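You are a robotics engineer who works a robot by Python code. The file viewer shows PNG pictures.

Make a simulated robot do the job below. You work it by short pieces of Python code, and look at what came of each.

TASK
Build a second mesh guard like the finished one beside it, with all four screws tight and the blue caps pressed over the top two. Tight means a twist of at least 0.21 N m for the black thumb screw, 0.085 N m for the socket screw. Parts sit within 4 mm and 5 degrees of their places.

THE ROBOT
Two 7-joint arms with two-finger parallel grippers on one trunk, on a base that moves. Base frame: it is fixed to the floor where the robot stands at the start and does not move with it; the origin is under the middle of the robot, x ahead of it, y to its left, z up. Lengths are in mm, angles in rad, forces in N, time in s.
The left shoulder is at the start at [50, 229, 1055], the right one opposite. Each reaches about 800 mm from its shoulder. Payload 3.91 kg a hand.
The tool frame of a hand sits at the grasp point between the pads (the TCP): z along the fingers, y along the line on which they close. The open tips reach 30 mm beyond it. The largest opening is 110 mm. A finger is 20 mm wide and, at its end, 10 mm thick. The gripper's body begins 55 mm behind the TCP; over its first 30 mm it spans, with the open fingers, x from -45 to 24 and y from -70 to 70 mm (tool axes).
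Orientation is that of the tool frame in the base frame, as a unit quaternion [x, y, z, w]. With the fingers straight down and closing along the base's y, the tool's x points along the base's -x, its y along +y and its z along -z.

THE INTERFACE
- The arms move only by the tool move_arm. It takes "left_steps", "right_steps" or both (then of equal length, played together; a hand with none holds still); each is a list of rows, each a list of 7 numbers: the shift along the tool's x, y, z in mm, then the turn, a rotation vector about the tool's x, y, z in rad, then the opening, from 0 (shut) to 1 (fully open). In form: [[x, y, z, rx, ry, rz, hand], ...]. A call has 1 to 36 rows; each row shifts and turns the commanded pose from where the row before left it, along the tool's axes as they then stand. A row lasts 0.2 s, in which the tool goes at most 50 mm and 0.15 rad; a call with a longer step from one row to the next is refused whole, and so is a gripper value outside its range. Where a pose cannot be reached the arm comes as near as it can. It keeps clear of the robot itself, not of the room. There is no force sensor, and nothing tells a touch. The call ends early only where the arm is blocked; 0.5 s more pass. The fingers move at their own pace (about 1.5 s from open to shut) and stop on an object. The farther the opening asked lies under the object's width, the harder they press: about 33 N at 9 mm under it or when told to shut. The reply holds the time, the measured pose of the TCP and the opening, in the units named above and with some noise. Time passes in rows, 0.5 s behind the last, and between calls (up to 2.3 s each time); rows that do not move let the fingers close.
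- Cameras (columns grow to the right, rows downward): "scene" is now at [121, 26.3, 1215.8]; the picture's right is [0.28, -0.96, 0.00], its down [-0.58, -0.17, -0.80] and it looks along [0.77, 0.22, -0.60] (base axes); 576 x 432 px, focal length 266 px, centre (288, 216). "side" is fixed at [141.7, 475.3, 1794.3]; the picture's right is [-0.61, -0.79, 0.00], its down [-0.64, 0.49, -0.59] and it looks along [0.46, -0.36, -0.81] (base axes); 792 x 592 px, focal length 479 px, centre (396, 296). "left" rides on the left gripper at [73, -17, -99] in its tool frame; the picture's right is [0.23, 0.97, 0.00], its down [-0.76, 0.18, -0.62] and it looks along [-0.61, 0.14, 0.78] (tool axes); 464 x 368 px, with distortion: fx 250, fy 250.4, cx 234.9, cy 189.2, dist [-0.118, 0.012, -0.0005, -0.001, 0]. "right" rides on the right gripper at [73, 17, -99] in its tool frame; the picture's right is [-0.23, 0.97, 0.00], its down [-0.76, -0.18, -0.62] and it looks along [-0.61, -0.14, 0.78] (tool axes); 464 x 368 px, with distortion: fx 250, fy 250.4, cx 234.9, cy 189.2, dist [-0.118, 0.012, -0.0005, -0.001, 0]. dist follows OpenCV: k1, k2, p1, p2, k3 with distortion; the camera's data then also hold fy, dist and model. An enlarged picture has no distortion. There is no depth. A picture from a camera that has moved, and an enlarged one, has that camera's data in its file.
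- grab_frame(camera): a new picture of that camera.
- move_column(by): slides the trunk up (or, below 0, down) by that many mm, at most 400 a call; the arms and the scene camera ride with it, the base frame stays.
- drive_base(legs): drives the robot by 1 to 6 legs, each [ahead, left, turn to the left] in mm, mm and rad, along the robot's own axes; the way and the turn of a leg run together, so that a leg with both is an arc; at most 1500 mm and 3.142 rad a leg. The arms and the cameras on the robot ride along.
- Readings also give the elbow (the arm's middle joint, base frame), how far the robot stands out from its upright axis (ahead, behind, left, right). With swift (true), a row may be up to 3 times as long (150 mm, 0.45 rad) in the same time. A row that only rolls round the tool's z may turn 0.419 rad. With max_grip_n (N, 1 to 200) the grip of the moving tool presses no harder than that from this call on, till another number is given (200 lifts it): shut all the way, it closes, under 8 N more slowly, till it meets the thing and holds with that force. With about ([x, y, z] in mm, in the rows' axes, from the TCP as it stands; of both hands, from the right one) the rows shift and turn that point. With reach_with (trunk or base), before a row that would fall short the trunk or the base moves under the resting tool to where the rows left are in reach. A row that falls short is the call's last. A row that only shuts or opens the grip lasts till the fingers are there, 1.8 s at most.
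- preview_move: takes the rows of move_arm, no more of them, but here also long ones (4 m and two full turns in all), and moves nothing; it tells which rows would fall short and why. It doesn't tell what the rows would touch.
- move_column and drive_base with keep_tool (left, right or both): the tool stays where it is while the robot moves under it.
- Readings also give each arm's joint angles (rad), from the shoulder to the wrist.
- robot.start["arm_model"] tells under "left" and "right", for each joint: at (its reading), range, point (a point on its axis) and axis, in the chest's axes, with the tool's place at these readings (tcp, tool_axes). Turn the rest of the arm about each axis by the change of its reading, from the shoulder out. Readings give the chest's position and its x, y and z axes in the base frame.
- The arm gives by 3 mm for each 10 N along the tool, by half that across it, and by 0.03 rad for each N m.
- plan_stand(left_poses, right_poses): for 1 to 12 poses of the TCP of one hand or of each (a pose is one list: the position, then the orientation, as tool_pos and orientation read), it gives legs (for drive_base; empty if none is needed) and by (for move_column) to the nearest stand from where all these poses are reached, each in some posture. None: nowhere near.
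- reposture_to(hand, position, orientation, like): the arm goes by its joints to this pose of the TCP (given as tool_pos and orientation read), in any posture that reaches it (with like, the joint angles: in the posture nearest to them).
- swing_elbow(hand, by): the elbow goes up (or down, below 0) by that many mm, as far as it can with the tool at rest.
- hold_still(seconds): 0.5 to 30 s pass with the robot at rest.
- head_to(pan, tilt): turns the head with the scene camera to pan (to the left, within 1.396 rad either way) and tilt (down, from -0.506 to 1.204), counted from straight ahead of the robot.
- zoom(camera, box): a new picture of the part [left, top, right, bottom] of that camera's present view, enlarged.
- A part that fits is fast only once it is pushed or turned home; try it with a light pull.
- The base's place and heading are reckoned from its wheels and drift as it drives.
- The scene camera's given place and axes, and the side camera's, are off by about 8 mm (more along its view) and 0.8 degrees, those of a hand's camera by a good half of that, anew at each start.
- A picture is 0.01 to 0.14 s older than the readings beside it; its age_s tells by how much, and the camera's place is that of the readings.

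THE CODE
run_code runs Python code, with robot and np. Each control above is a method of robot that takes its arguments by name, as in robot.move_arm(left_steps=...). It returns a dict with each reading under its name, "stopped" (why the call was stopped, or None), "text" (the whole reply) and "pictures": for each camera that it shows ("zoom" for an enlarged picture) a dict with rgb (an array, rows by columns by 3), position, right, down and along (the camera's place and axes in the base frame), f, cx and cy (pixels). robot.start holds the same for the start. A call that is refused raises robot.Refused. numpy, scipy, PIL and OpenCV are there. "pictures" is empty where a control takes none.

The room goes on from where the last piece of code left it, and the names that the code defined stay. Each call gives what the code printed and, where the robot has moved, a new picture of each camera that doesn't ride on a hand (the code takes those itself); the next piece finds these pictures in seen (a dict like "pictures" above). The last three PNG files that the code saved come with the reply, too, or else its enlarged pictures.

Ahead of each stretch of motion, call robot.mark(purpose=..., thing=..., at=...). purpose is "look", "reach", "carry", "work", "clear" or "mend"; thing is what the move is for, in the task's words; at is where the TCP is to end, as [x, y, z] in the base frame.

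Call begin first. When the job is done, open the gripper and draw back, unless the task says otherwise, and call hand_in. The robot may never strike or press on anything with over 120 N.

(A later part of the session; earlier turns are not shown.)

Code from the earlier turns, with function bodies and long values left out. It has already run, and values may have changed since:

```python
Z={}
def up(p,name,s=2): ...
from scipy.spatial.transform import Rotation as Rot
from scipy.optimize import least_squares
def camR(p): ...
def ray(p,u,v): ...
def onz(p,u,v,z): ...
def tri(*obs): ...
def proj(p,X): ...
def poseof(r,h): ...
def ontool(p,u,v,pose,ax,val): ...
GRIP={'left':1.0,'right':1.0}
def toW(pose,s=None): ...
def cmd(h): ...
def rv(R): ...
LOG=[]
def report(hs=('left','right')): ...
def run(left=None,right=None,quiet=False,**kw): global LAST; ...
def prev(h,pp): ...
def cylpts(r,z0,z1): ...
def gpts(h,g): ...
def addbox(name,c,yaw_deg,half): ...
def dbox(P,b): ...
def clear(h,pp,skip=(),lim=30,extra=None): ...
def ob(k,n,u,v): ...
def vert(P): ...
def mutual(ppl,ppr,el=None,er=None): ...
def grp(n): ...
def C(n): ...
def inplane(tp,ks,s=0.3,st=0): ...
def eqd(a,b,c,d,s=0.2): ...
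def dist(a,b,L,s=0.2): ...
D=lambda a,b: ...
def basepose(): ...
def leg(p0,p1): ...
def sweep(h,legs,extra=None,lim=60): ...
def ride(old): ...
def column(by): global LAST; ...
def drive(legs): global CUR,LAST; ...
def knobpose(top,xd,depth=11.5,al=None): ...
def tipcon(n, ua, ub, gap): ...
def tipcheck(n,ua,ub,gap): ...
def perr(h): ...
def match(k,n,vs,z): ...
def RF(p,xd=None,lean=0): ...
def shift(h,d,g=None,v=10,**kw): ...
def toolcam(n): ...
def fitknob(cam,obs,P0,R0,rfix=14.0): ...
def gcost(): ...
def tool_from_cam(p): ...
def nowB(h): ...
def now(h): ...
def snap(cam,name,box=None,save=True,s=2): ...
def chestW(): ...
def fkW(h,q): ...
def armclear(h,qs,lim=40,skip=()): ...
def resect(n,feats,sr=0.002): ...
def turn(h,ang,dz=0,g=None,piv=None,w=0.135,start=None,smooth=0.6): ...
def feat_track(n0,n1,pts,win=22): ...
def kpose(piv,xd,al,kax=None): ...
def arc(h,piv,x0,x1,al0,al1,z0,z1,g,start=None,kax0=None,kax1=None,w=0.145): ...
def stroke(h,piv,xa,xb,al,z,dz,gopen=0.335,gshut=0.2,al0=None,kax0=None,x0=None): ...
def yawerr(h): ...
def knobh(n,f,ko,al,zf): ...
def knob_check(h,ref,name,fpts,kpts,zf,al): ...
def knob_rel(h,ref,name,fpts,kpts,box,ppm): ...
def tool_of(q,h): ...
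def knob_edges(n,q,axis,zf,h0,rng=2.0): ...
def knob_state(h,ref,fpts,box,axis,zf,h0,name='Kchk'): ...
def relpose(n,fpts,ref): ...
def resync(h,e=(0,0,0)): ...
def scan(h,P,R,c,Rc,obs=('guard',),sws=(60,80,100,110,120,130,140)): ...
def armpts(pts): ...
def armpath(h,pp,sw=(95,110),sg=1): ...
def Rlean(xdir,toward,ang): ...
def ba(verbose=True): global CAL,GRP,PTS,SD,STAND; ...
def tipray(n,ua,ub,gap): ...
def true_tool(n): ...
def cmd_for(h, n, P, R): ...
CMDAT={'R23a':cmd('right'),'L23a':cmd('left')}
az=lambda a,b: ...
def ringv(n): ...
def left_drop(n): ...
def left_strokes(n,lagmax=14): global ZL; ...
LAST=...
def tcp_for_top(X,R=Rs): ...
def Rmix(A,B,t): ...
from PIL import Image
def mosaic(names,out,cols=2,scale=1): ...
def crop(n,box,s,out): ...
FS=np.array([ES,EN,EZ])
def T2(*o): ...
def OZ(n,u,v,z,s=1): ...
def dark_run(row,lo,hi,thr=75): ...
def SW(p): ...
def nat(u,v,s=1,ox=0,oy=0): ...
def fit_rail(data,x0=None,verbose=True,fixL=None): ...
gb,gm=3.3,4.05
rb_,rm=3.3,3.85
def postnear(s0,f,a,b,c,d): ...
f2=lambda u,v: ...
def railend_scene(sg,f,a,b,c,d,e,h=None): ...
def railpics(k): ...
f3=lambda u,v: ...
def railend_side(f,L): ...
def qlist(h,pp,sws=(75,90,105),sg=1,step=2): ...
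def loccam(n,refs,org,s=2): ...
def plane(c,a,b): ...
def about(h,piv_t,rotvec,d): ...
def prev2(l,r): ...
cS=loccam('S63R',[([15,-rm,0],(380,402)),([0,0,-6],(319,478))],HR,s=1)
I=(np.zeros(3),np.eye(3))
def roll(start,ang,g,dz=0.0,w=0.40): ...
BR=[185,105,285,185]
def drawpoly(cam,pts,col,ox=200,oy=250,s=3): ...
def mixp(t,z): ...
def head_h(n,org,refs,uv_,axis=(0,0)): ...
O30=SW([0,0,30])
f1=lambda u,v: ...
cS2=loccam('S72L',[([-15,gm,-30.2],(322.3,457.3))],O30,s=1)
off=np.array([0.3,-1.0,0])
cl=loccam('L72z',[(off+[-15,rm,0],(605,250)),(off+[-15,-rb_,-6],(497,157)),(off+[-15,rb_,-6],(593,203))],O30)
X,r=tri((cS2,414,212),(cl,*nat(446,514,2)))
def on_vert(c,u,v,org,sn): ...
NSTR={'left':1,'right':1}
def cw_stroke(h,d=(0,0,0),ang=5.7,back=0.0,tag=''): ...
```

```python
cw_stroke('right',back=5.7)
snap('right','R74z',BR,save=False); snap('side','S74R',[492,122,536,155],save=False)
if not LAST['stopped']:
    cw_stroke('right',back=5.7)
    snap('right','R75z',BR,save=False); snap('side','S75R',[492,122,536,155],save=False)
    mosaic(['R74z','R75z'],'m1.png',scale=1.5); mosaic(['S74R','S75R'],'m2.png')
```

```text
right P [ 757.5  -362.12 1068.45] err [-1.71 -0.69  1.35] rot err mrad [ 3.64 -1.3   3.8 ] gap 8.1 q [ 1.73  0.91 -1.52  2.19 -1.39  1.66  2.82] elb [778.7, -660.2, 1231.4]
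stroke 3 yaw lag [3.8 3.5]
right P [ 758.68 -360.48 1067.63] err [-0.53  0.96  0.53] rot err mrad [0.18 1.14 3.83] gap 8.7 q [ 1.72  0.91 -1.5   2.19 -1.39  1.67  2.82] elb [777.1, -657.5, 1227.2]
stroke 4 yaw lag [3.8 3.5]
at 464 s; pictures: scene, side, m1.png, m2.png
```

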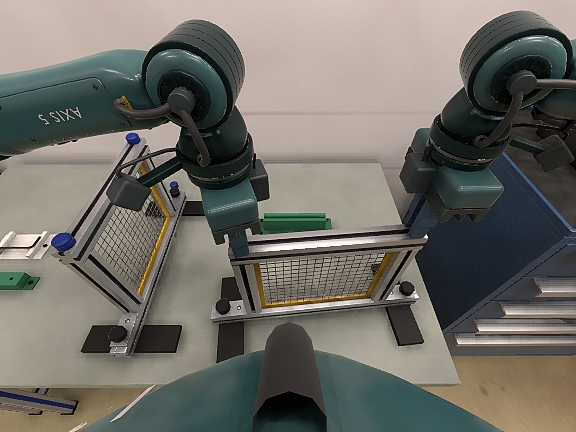

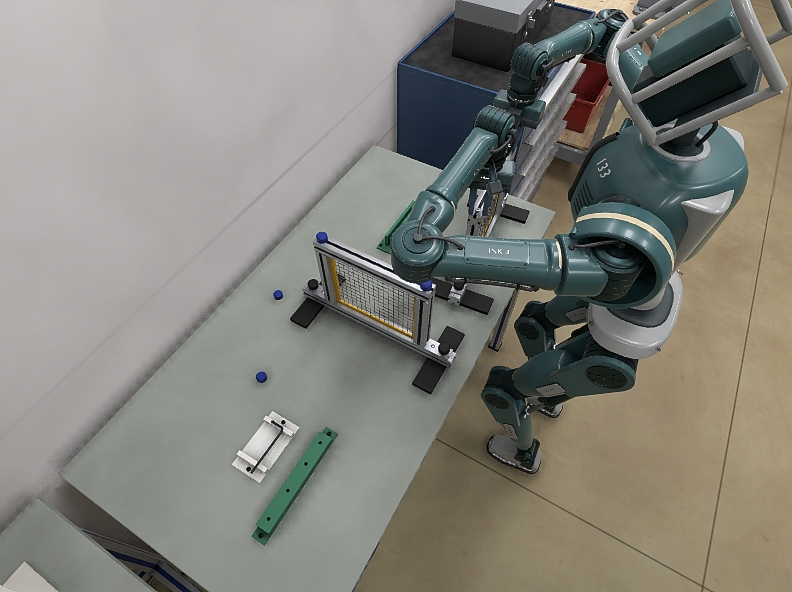

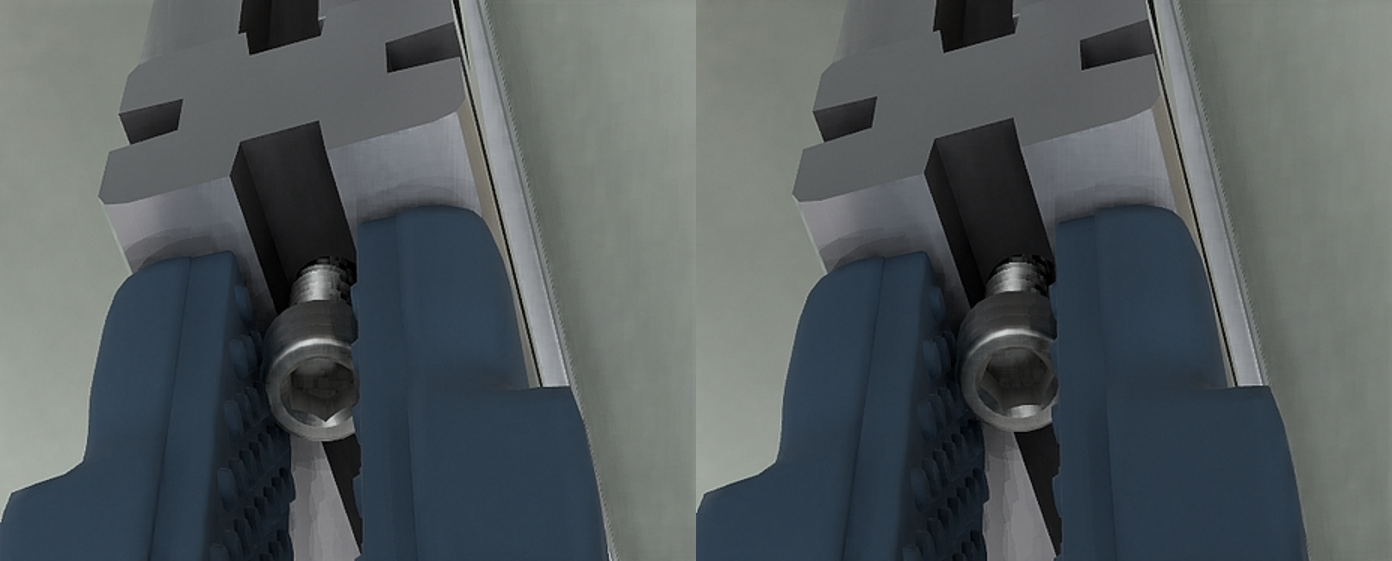

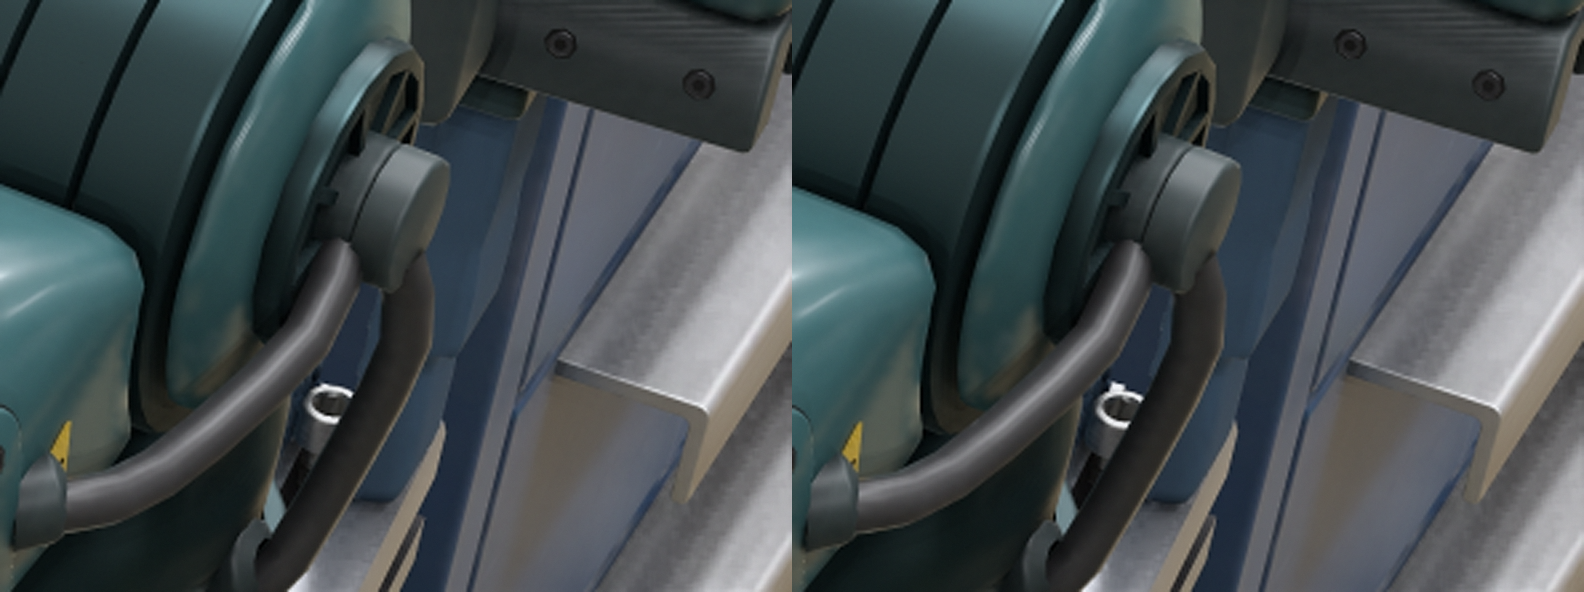

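```python
cw_stroke('right',back=5.7)
snap('right','R76z',BR,save=False); snap('side','S76R',[492,122,536,155],save=False)
mosaic(['R75z','R76z'],'m1.png',scale=1.5); mosaic(['S75R','S76R'],'m2.png')
```

```text
right P [ 758.92 -360.93 1067.69] err [-0.29  0.5   0.59] rot err mrad [-0.77  2.8   1.  ] gap 8.5 q [ 1.71  0.91 -1.51  2.19 -1.4   1.66  2.82] elb [780.3, -659.0, 1229.4]
stroke 5 yaw lag [1.  0.8]
at 472 s; pictures: scene, side, m1.png, m2.png
```

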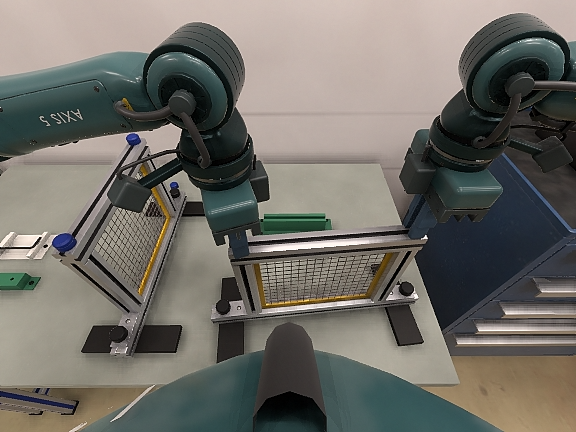

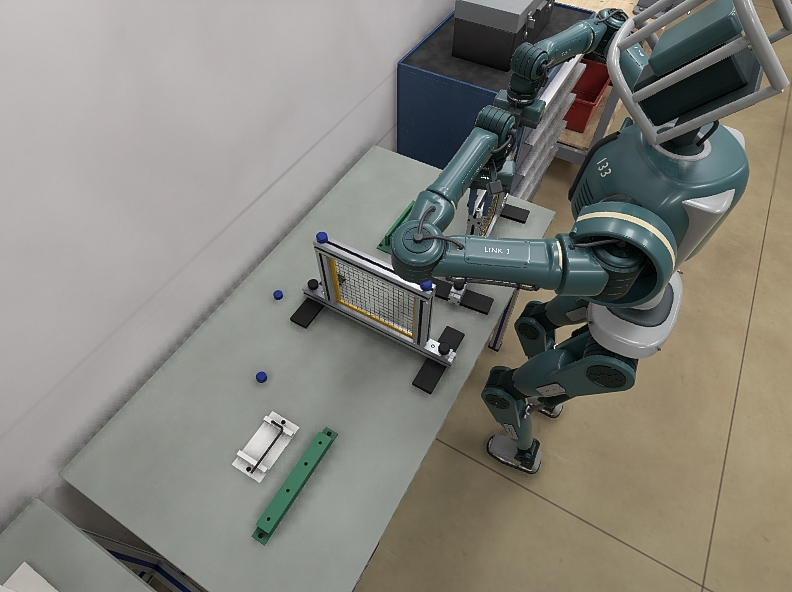

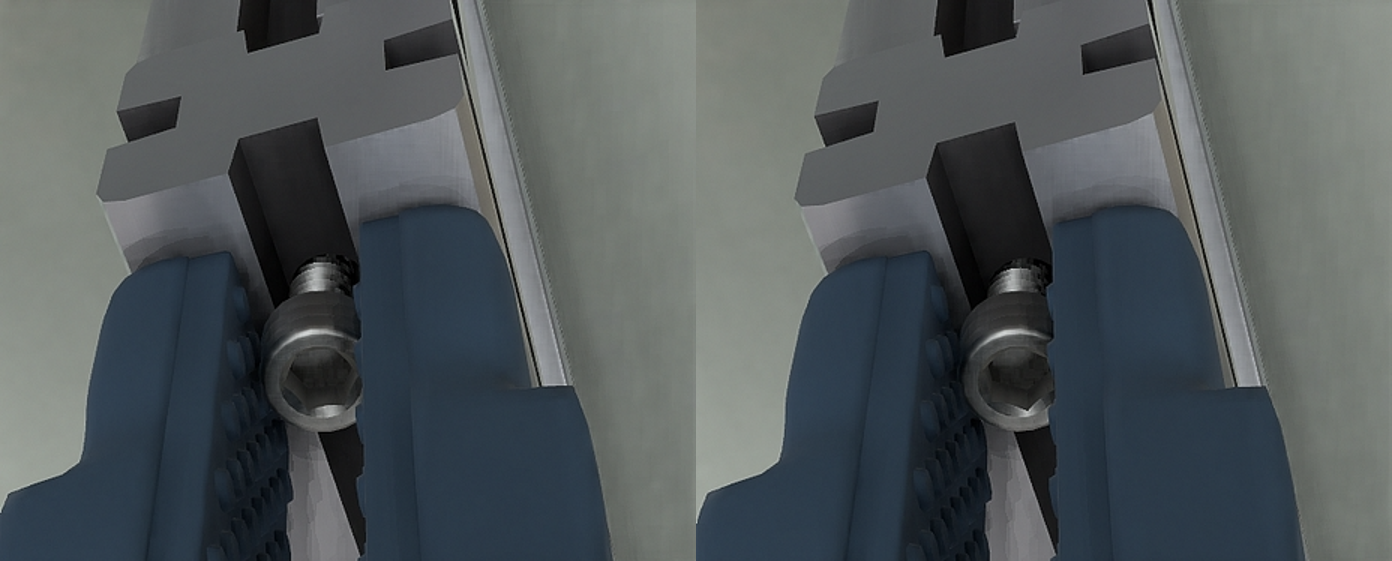

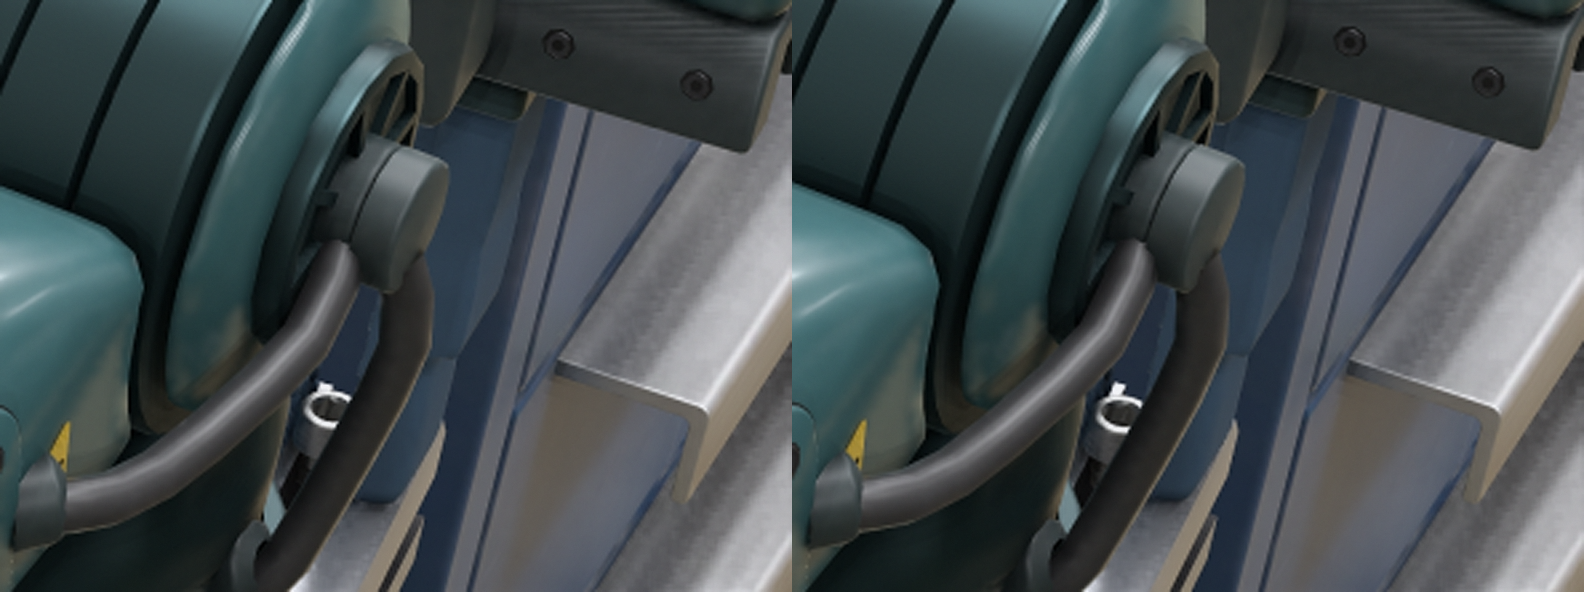

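```python
import cv2
def rect_head(n,c0=None,z=22.5,half=7,px=300):
    tc=toolcam(n); c0=np.array([-0.5,0.3]) if c0 is None else c0
    xs=np.linspace(half,-half,px); ys=np.linspace(-half,half,px); Xg,Yg=np.meshgrid(xs,ys,indexing='ij')
    U=proj(tc,np.stack([Xg.ravel()+c0[0],Yg.ravel()+c0[1],np.full(Xg.size,z)],1)).astype(np.float32)
    im=cv2.remap(Z[n]['rgb'],U[:,0].reshape(px,px),U[:,1].reshape(px,px),cv2.INTER_CUBIC)
    return np.clip((im/255.)**0.65*290,0,255).astype(np.uint8)
def strip(names,out,**kw): Image.fromarray(np.concatenate([rect_head(n,**kw) for n in names],1)).save(out)
BH=[207,140,257,180]
robot.mark(purpose='work',thing='socket screw (right), tighten',at=[float(x) for x in now('right')[0]])
P,R=cmd('right'); pp=[(P,R,0.18)]+roll((P,R),-5.7,0.18); pp.append((*pp[-1][:2],0.0))
run(right=pp); snap('right','R77a',BH,save=False); snap('right','R77az',BR,save=False); print(yawerr('right'))
run(right=roll(cmd('right'),3.2,0.0)); snap('right','R77b',BH,save=False); snap('right','R77bz',BR,save=False); print(yawerr('right'))
strip(['R76z','R77a','R77b'],'a.png',px=400); mosaic(['R77az','R77bz'],'m1.png',scale=1.5)
```

```text
right P [ 756.83 -361.54 1067.74] err [-2.38 -0.11  0.64] rot err mrad [ 1.98 -0.01  3.79] gap 8.9 q [ 1.51  0.89 -1.28  2.19 -1.46  1.78 -2.86] elb [785.2, -649.9, 1187.6]
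(np.float64(3.791691183047934), np.float64(4.8026703601561165))
right P [ 758.73 -361.29 1067.23] err [-0.48  0.15  0.13] rot err mrad [1.48 3.96 2.57] gap 8.8 q [ 1.6   0.9  -1.38  2.19 -1.44  1.73  0.34] elb [780.0, -655.1, 1208.6]
(np.float64(2.5719857090523033), np.float64(0.6995969744339012))
at 479 s; pictures: scene, side, a.png, m1.png
```

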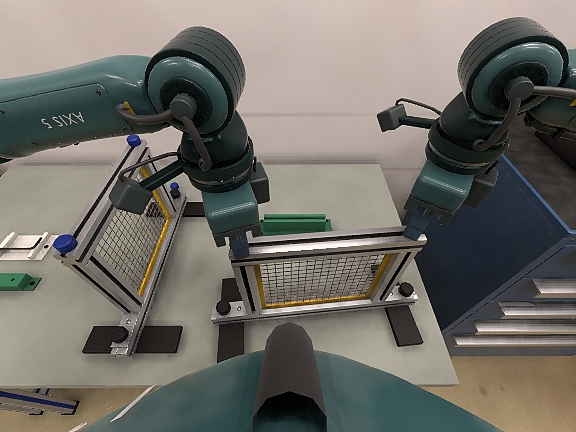

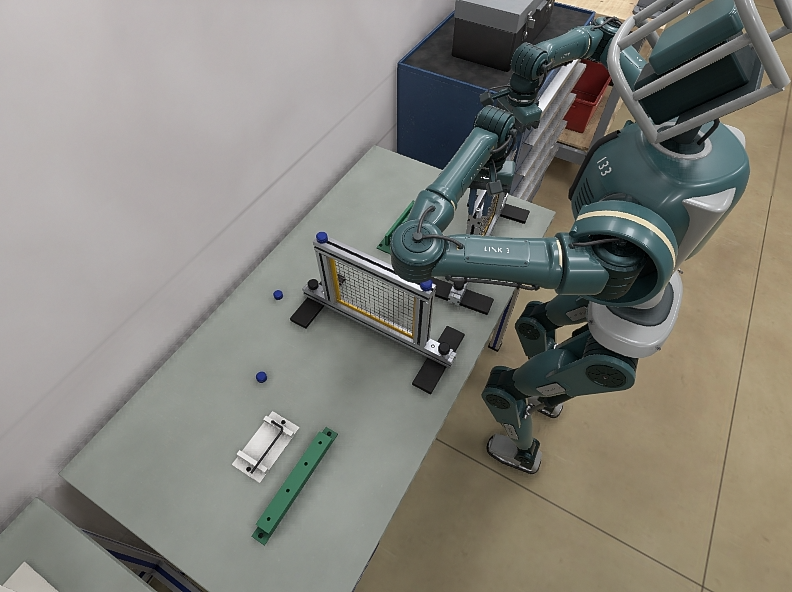

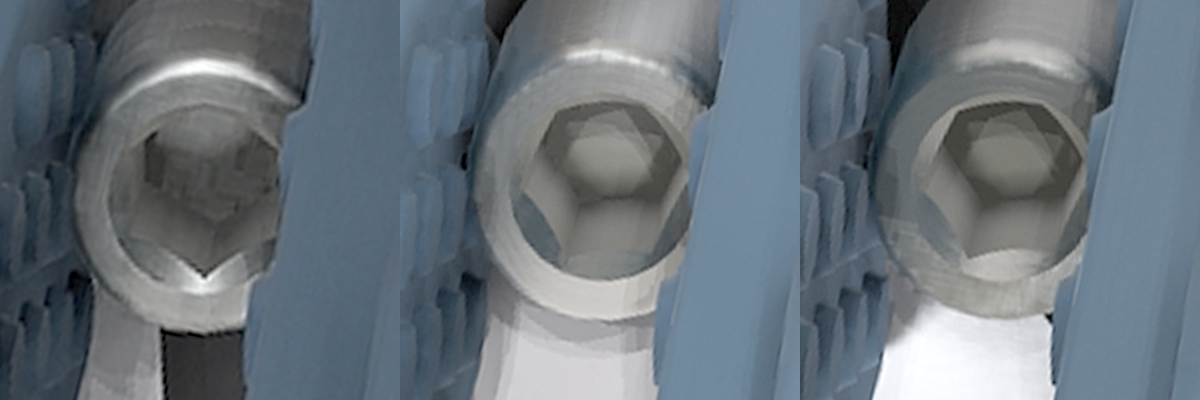

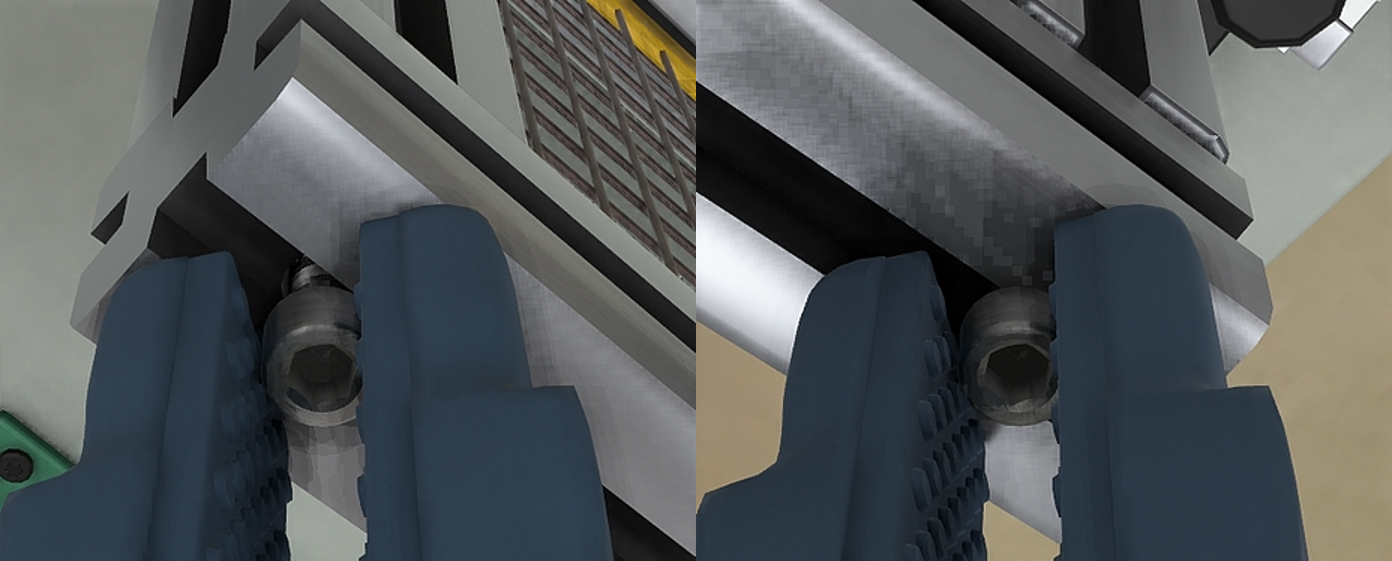

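```python
run(right=roll(cmd('right'),1.6,0.0,w=0.32)); snap('right','R77c',BH,save=False); snap('right','R77cz',BR,save=False); print(yawerr('right'))
strip(['R77a','R77b','R77c'],'a.png',px=400); up(Z['R77cz'],'b.png',2)
```

```text
right P [ 758.2  -361.57 1068.7 ] err [-1.01 -0.14  1.6 ] rot err mrad [ 3.02 -1.51  0.16] gap 8.8 q [ 1.68  0.91 -1.46  2.19 -1.41  1.68  1.93] elb [778.3, -660.3, 1221.5]
(np.float64(0.1594521289224263), np.float64(-3.6825384102977594))
at 480 s; pictures: scene, side, a.png, b.png
```

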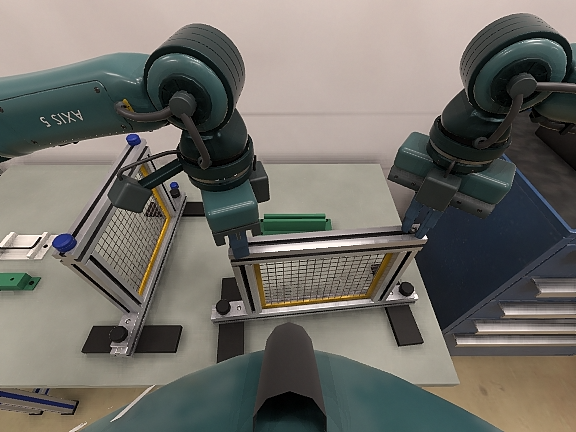

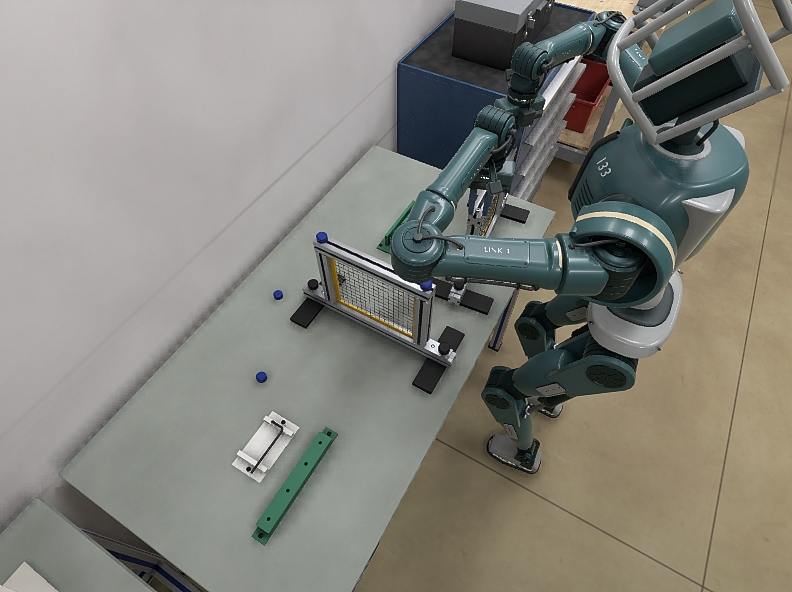

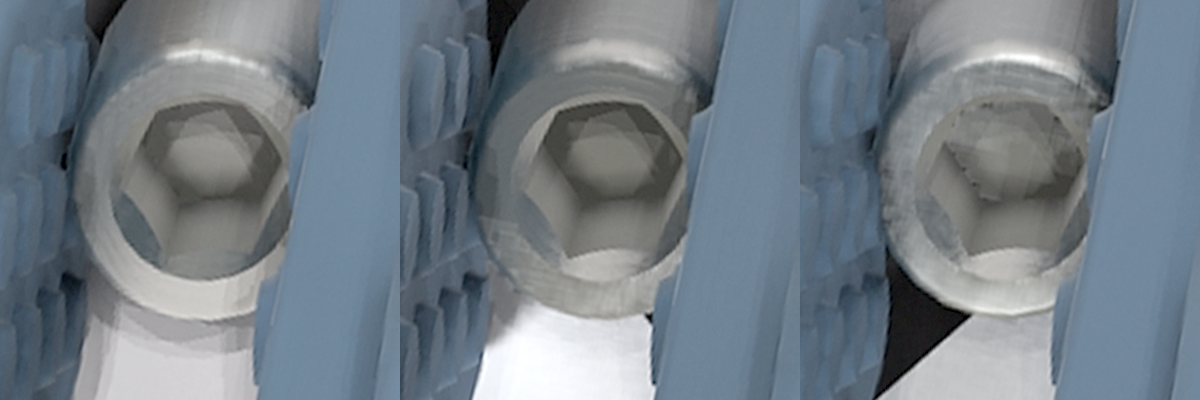

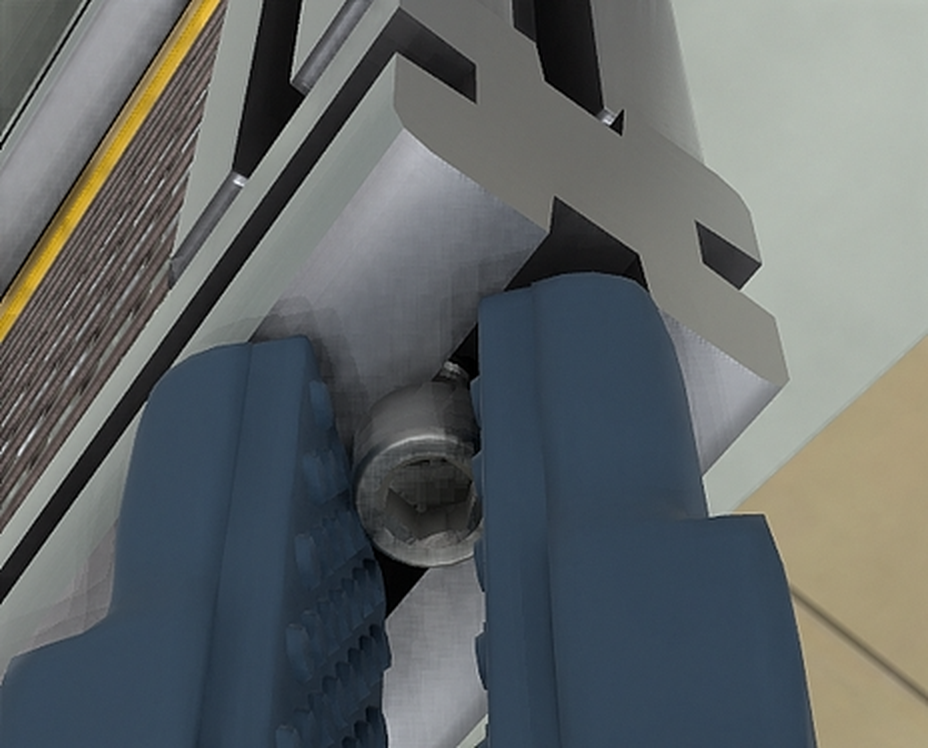

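```python
run(right=roll(cmd('right'),0.9,0.0,w=0.3)); snap('right','R77d',BH,save=False); snap('right','R77dz',BR,save=False); print(yawerr('right'))
strip(['R77b','R77c','R77d'],'a.png',px=400); up(Z['R77dz'],'b.png',2); snap('side','S77R',[492,122,536,155])
```

```text
right P [ 757.88 -361.61 1068.22] err [-1.33 -0.17  1.12] rot err mrad [-1.97 -2.53 -0.9 ] gap 8.8 q [ 1.72  0.91 -1.51  2.19 -1.4   1.67  2.83] elb [781.7, -659.5, 1228.4]
(np.float64(-0.8990300030506032), np.float64(-1.9856177945670006))
at 481 s; pictures: scene, side, a.png, b.png, S77R.png
```

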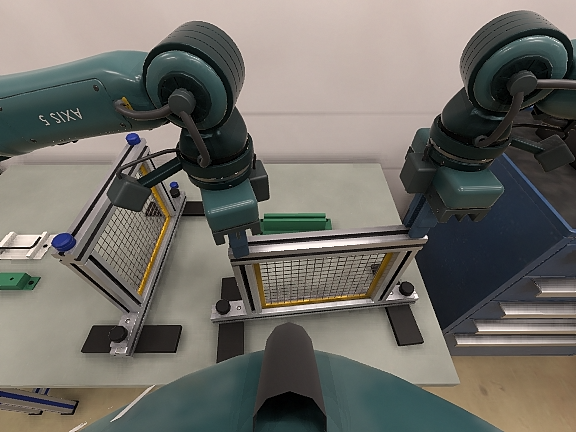

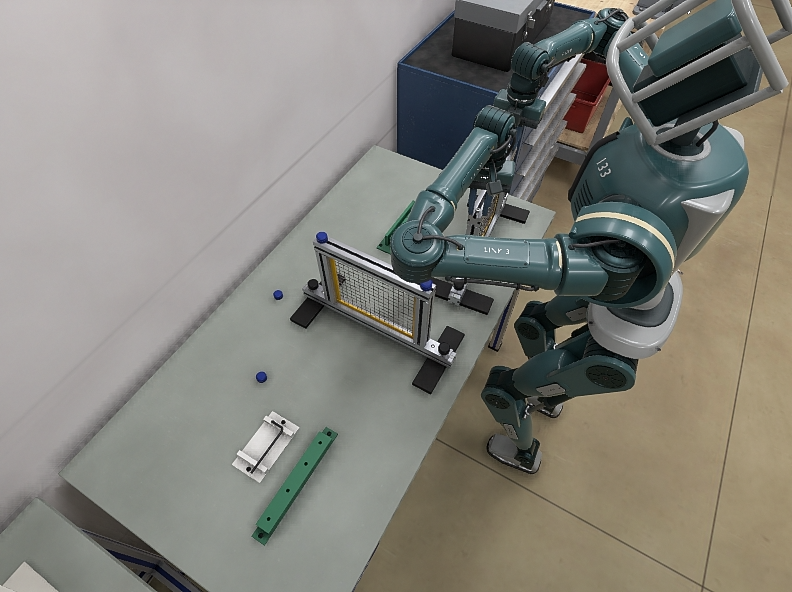

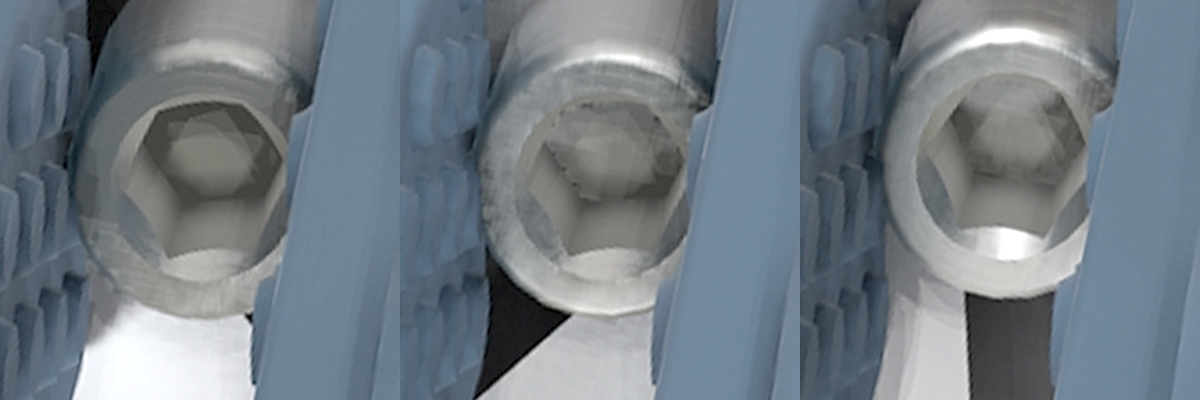

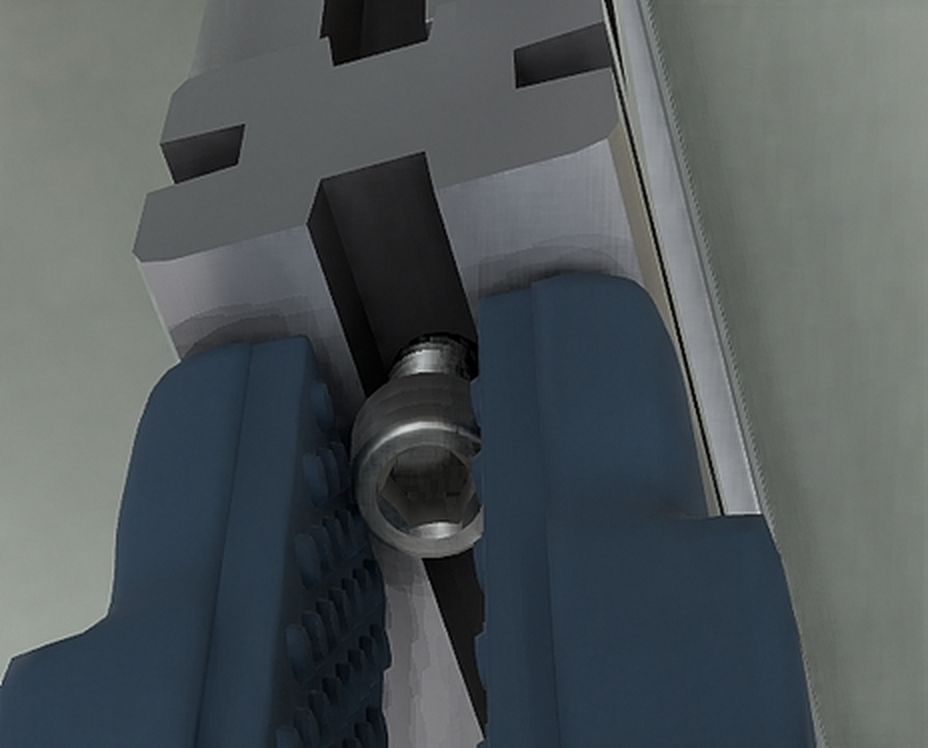

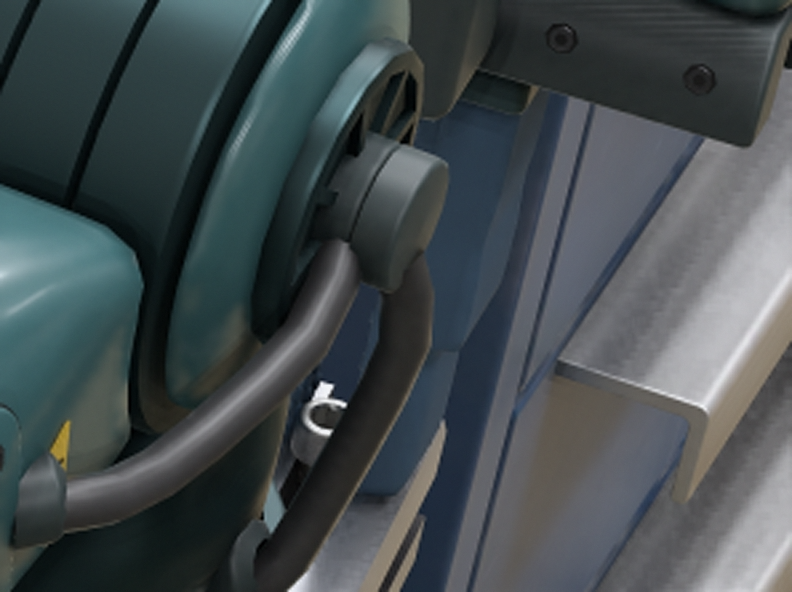

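```python
def yaw_of(n,h): 
    return 1000*rv(true_tool(n)[1]@cmd(h)[1].T)
def yaw_read(r,h): return 1000*rv(toW(poseof(r,h))[1]@cmd(h)[1].T)
print(LAST['text'][:900])
for n in('R77d','R77dz'): print(n,yaw_of(n,'right'))
for i in range(3): snap('right','R78a%d'%i,save=False); print('before',yaw_of('R78a%d'%i,'right'),true_tool('R78a%d'%i)[0])
P,R=cmd('right'); run(right=[(P,R,0.18)]); print('read',yaw_read(LAST,'right'))
for i in range(3): snap('right','R78b%d'%i,save=False); print('after',yaw_of('R78b%d'%i,'right'),true_tool('R78b%d'%i)[0])
snap('right','R78bz',BR)
up(Z['R78a0'],'a.png',2); up(Z['R78b0'],'b.png',2)
```

```text
time_s: 481.5
left_tool_pos: [643.9, -140.8, 1069.4]
left_orientation: [0.407, 0.913, 0.002, -0.002]
left_finger_gap: 19.2
left_joint angles: [1.562, 0.504, -1.337, 2.135, -1.454, 1.772, -2.738]
left_elbow: [531.0, 128.1, 1197.6]
right_tool_pos: [764.6, -359.6, 1068.9]
right_orientation: [0.842, -0.539, 0.001, -0.001]
right_finger_gap: 8.8
right_joint angles: [1.719, 0.909, -1.506, 2.19, -1.395, 1.665, 2.829]
right_elbow: [781.7, -659.5, 1228.4]
right joints allow a turn about the tool's z of: [0.175, -5.76]
trunk travel left (down, up): [-416.0, 87.0]
robot x, y, heading: [364.0, -332.0, 0.398]
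stands out: [412.0, 295.0, 424.0, 522.0]
chest position: [366.0, -331.9, 1195.7]
chest axes: [[0.921, 0.3894, -0.0002], [-0.3894, 0.921, 0.0001], [0.0002, 0.0, 1.0]]
head pan, tilt: [0.0, 0.85]
R77d [-1.97 -2.53 -0.9 ]
R77dz [-1.97 -2.53 -0.9 ]
before [-1.97 -2.53 -0.9 ] [ 757.88 -361.61 1068.22]
before [-1.97 -2.53 -0.9 ] [ 757.88 -361.61 1068.22]
before [-1.97 -2.53 -0.9 ] [ 757.88 -361.61 1068.22]
right P [ 757.9  -361.49 1067.83] err [-1.31 -0.05  0.73] rot err mrad [-1.84 -2.34 -1.42] gap 19.7 q [ 1.72  0.91 -1.51  2.19 -1.4   1.66  2.83] elb [781.7, -659.5, 1228.4]
read [ 0.58 -2.77 -1.99]
after [-1.84 -2.34 -1.42] [ 757.9  -361.49 1067.83]
after [-1.84 -2.34 -1.42] [ 757.9  -361.49 1067.83]
after [-1.84 -2.34 -1.42] [ 757.9  -361.49 1067.83]
at 483 s; pictures: scene, side, R78bz.png, a.png, b.png
```

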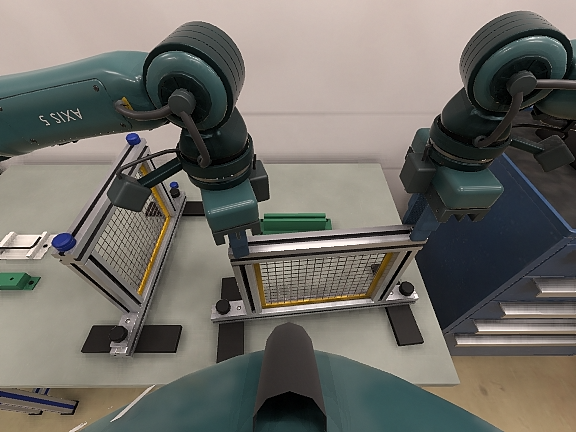

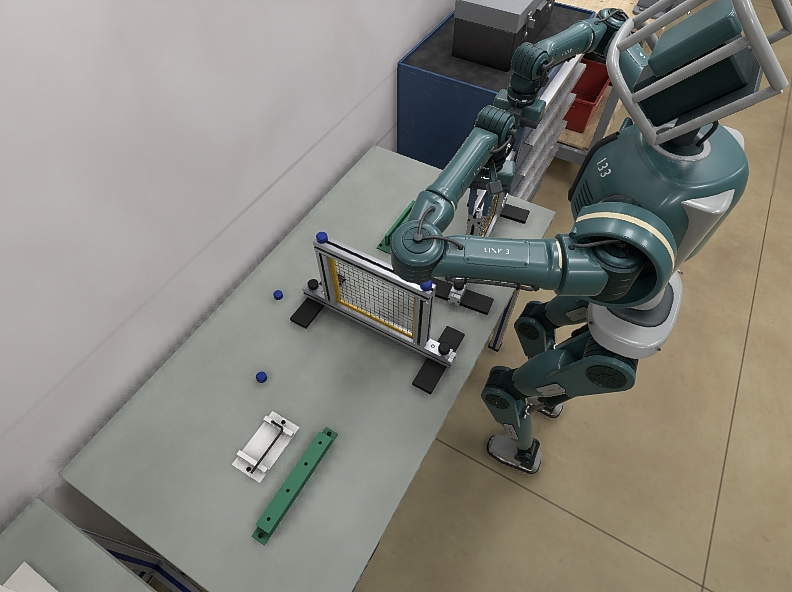

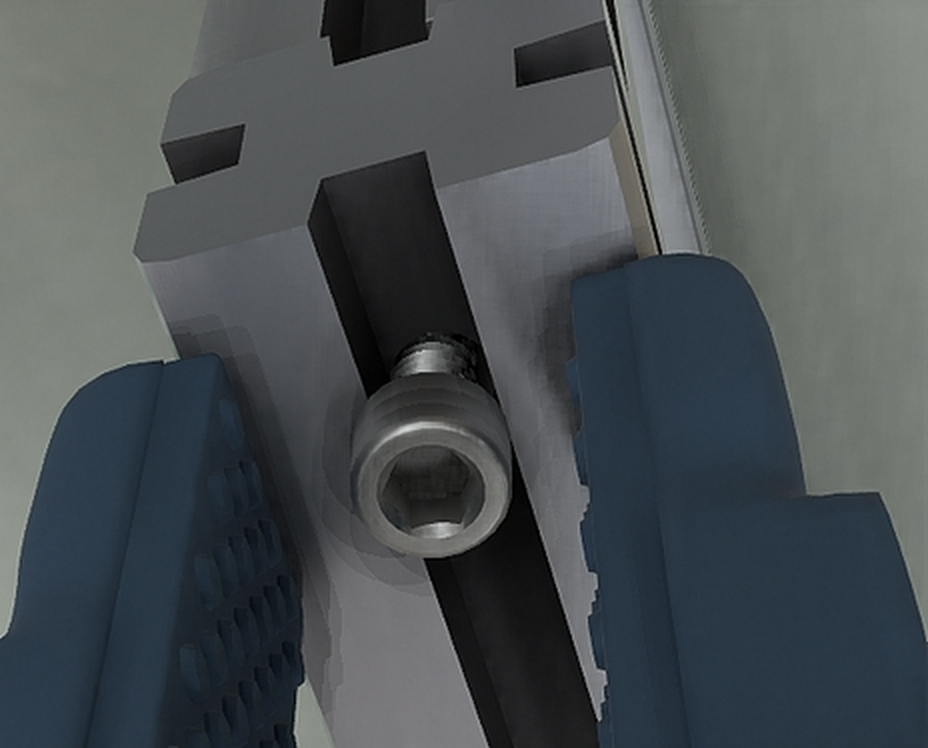

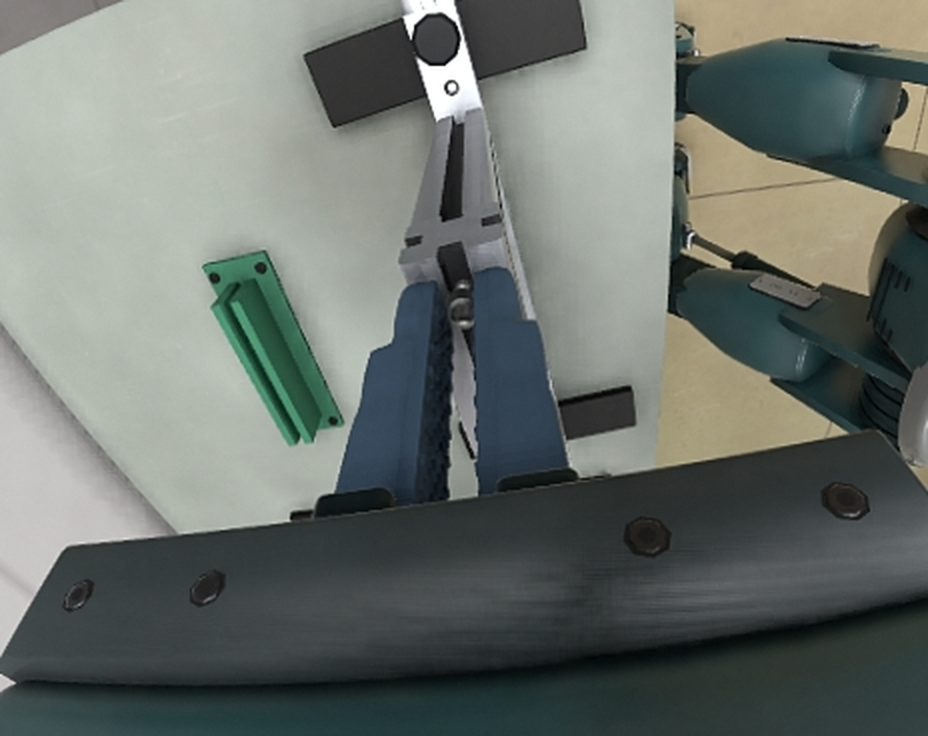

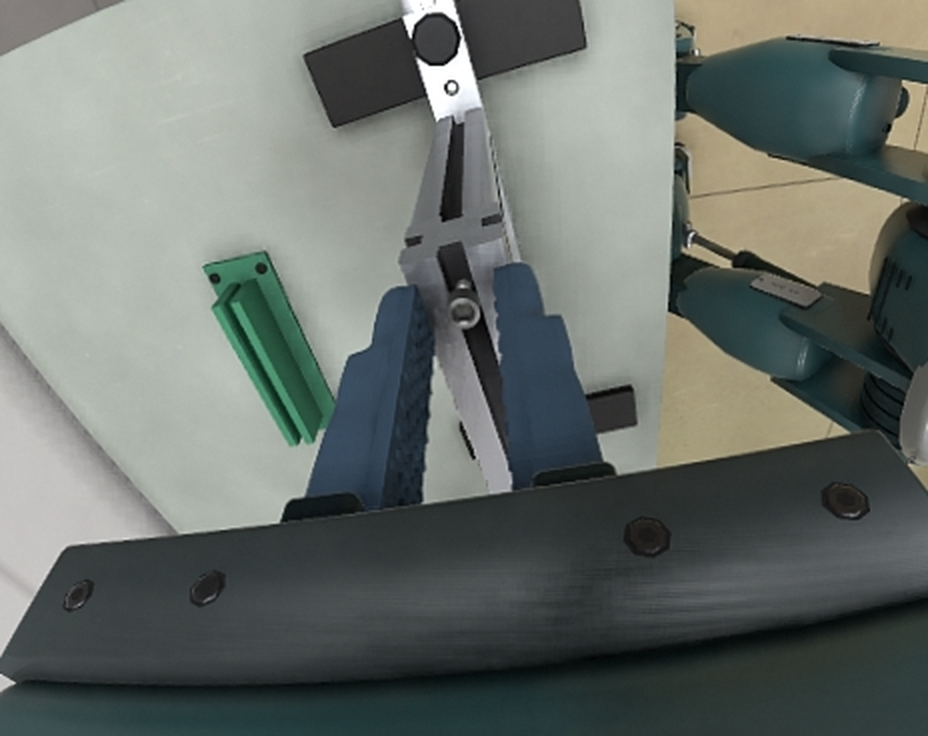

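```python
def hand_motion(n0,n1,pts,zs,win=15,verbose=True):
    a=cv2.cvtColor(Z[n0]['rgb'],cv2.COLOR_RGB2GRAY); b=cv2.cvtColor(Z[n1]['rgb'],cv2.COLOR_RGB2GRAY)
    p0=(np.array(pts,np.float32)/2).reshape(-1,1,2)
    p1,st,er=cv2.calcOpticalFlowPyrLK(a,b,p0,None,winSize=(win,win),maxLevel=2,criteria=(3,50,0.001))
    c=C(n0); X=np.array([onz(c,*p,z) for p,z in zip(p0[:,0],zs)]); U=p1[:,0]
    Pt,Rt=true_tool(n0)
    def mk(x):
        Q=Rot.from_rotvec(x[3:]).as_matrix(); q=dict(c); Rc=Q@camR(c); q.update(position=Pt+Q@(c['position']-Pt)+x[:3],right=Rc[:,0],down=Rc[:,1],along=Rc[:,2]); return q
    s=least_squares(lambda x:np.r_[(proj(mk(x),X)-U).ravel()/0.1,x[:3]/2,x[3:]/0.02],np.zeros(6),loss='soft_l1')
    sd=np.sqrt(np.diag(np.linalg.inv(s.jac.T@s.jac)))
    if verbose: print('shift',np.round(s.x[:3],2),'rot mrad',np.round(s.x[3:]*1e3,2),'sd',np.round(sd[3:]*1e3,2),'flow',np.round((U-p0[:,0]).ravel(),2))
    return s.x
pts=[(304,55),(335,126),(585,47),(451,88),(214,278),(261,268),(296,442),(634,390),(755,283),(820,298),(790,40),(690,240),(405,243),(498,218)]
zs=[792,792,792,829,790,790,815,792,480,480,480,100,1025,1025]
x=hand_motion('R78a0','R78b0',pts,zs); x=hand_motion('R78a1','R78b1',pts,zs); x=hand_motion('R78a0','R78a2',pts,zs)
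print(len(LOG)); 
import re
for t in LOG[-12:]:
    m=re.search(r'right_orientation: (\[.*?\])',t); j=re.search(r'right_joint angles: (\[.*?\])',t); print(m.group(1),j.group(1))
```

```text
shift [ 0.08  0.2  -0.3 ] rot mrad [ 0.05  0.33 -2.95] sd [0.23 0.22 0.27] flow [-0.21  0.13 -0.04  0.09 -0.02 -0.25 -0.01 -0.09  0.19  0.28  0.16  0.2   0.47  0.34  0.56 -0.3   0.3  -0.37  0.31 -0.52  0.46 -0.62  0.31 -0.38 -0.01 -0.
  0.13 -0.2 ]
shift [ 0.09  0.16 -0.2 ] rot mrad [ 0.12  0.34 -2.85] sd [0.23 0.21 0.25] flow [-0.15  0.14 -0.01  0.02 -0.07 -0.28 -0.02 -0.09  0.24  0.27  0.15  0.2   0.47  0.26  0.51 -0.28  0.19 -0.4   0.34 -0.5   0.51 -0.6   0.3  -0.38  0.04  0.01
  0.12 -0.21]
shift [-0.09  0.54 -1.37] rot mrad [-0.78  0.43 -1.48] sd [0.6  0.39 0.67] flow [-0.72 -0.26 -0.39  0.65  0.76  0.33 -0.   -0.02 -0.51  0.02  0.13 -0.25 -0.04  0.98  0.51 -0.41  0.99  0.25 -0.29 -0.28 -0.38 -0.32  0.15 -0.01 -0.68  0.02
  0.11  0.04]
112
[-0.652, 0.758, 0.001, 0.001] [1.522, 0.892, -1.279, 2.192, -1.447, 1.789, -2.852]
[-0.652, 0.758, 0.001, 0.001] [1.515, 0.894, -1.285, 2.194, -1.456, 1.784, -2.852]
[-0.652, 0.758, 0.001, 0.0] [1.515, 0.894, -1.285, 2.194, -1.456, 1.784, -2.852]
[0.843, -0.538, -0.001, -0.001] [1.724, 0.913, -1.522, 2.187, -1.393, 1.653, 2.82]
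[0.844, -0.537, -0.001, -0.002] [1.733, 0.911, -1.518, 2.189, -1.386, 1.656, 2.822]
[0.844, -0.537, 0.0, -0.001] [1.716, 0.909, -1.503, 2.189, -1.393, 1.665, 2.824]
[0.843, -0.538, -0.001, 0.0] [1.714, 0.909, -1.508, 2.187, -1.395, 1.662, 2.824]
[-0.654, 0.756, 0.002, 0.001] [1.511, 0.89, -1.281, 2.19, -1.459, 1.785, -2.862]
[0.776, 0.63, 0.0, -0.001] [1.597, 0.904, -1.384, 2.19, -1.435, 1.726, 0.335]
[0.993, -0.12, 0.001, -0.003] [1.676, 0.911, -1.464, 2.19, -1.41, 1.682, 1.93]
[0.842, -0.539, 0.001, -0.001] [1.719, 0.909, -1.506, 2.19, -1.395, 1.665, 2.829]
[0.842, -0.539, 0.001, -0.001] [1.717, 0.909, -1.506, 2.19, -1.395, 1.663, 2.829]
at 483 s; pictures: none, as the robot has not moved
```

```python
pts2=[(162,146),(243,126),(237,164),(148,194),(323,180),(426,153),(308,224),(515,50),(515,86),(334,64),(426,39),(134,253),(610,67),(430,560),(395,375)]
zs2=[1020.4,1021,1027.5,1028,1033,1033,1039.2,1021,1027.5,1015.2,1015.2,1037,1028,1039.2,1033]
x=hand_motion('R77dz','R78bz',pts2[:13],zs2[:13],win=21)
print([ (n,Z[n].get('age_s')) for n in('R77d','R77dz','R78a0','R78a1','R78a2','R78b0','R78b1','R78b2')])
for a,b in(('R78a0','R78a1'),('R78a1','R78a2'),('R78b0','R78b1'),('R78b0','R78b2'),('R78a2','R78b2'),('R78a1','R78b0')): 
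    print(a,b,np.abs(Z[a]['rgb'].astype(float)-Z[b]['rgb']).mean().round(2),end=' '); x=hand_motion(a,b,pts,zs,verbose=False); print(np.round(x[:3],2),np.round(x[3:]*1e3,2))
mosaic(['R78a1','R78a2'],'m1.png',scale=1.5)
```

```text
shift [ 0.06  0.13 -0.22] rot mrad [ 0.28  0.33 -2.66] sd [0.6  0.54 0.53] flow [ 0.08  0.02  0.17 -0.07  0.18  0.08  0.06  0.03  0.19 -0.28  0.3  -0.29  0.18 -0.07  0.15 -0.58  0.17 -0.43  0.12 -0.21  0.3  -0.35  0.15  0.53  0.43 -0.58]
[('R77d', 0.043), ('R77dz', 0.043), ('R78a0', 0.043), ('R78a1', 0.043), ('R78a2', 0.043), ('R78b0', 0.049), ('R78b1', 0.049), ('R78b2', 0.049)]
R78a0 R78a1 7.99 [-0.03  0.19 -0.48] [-0.31  0.19 -0.56]
R78a1 R78a2 9.53 [-0.05  0.26 -0.65] [-0.36  0.22 -0.72]
R78b0 R78b1 6.29 [-0.04  0.15 -0.38] [-0.23  0.07 -0.41]
R78b0 R78b2 10.81 [-0.07  0.31 -0.77] [-0.44  0.15 -0.82]
R78a2 R78b2 8.39 [0.12 0.06 0.06] [ 0.24  0.22 -2.68]
R78a1 R78b0 9.88 [0.12 0.04 0.11] [ 0.29  0.19 -2.64]
at 483 s; pictures: m1.png
```

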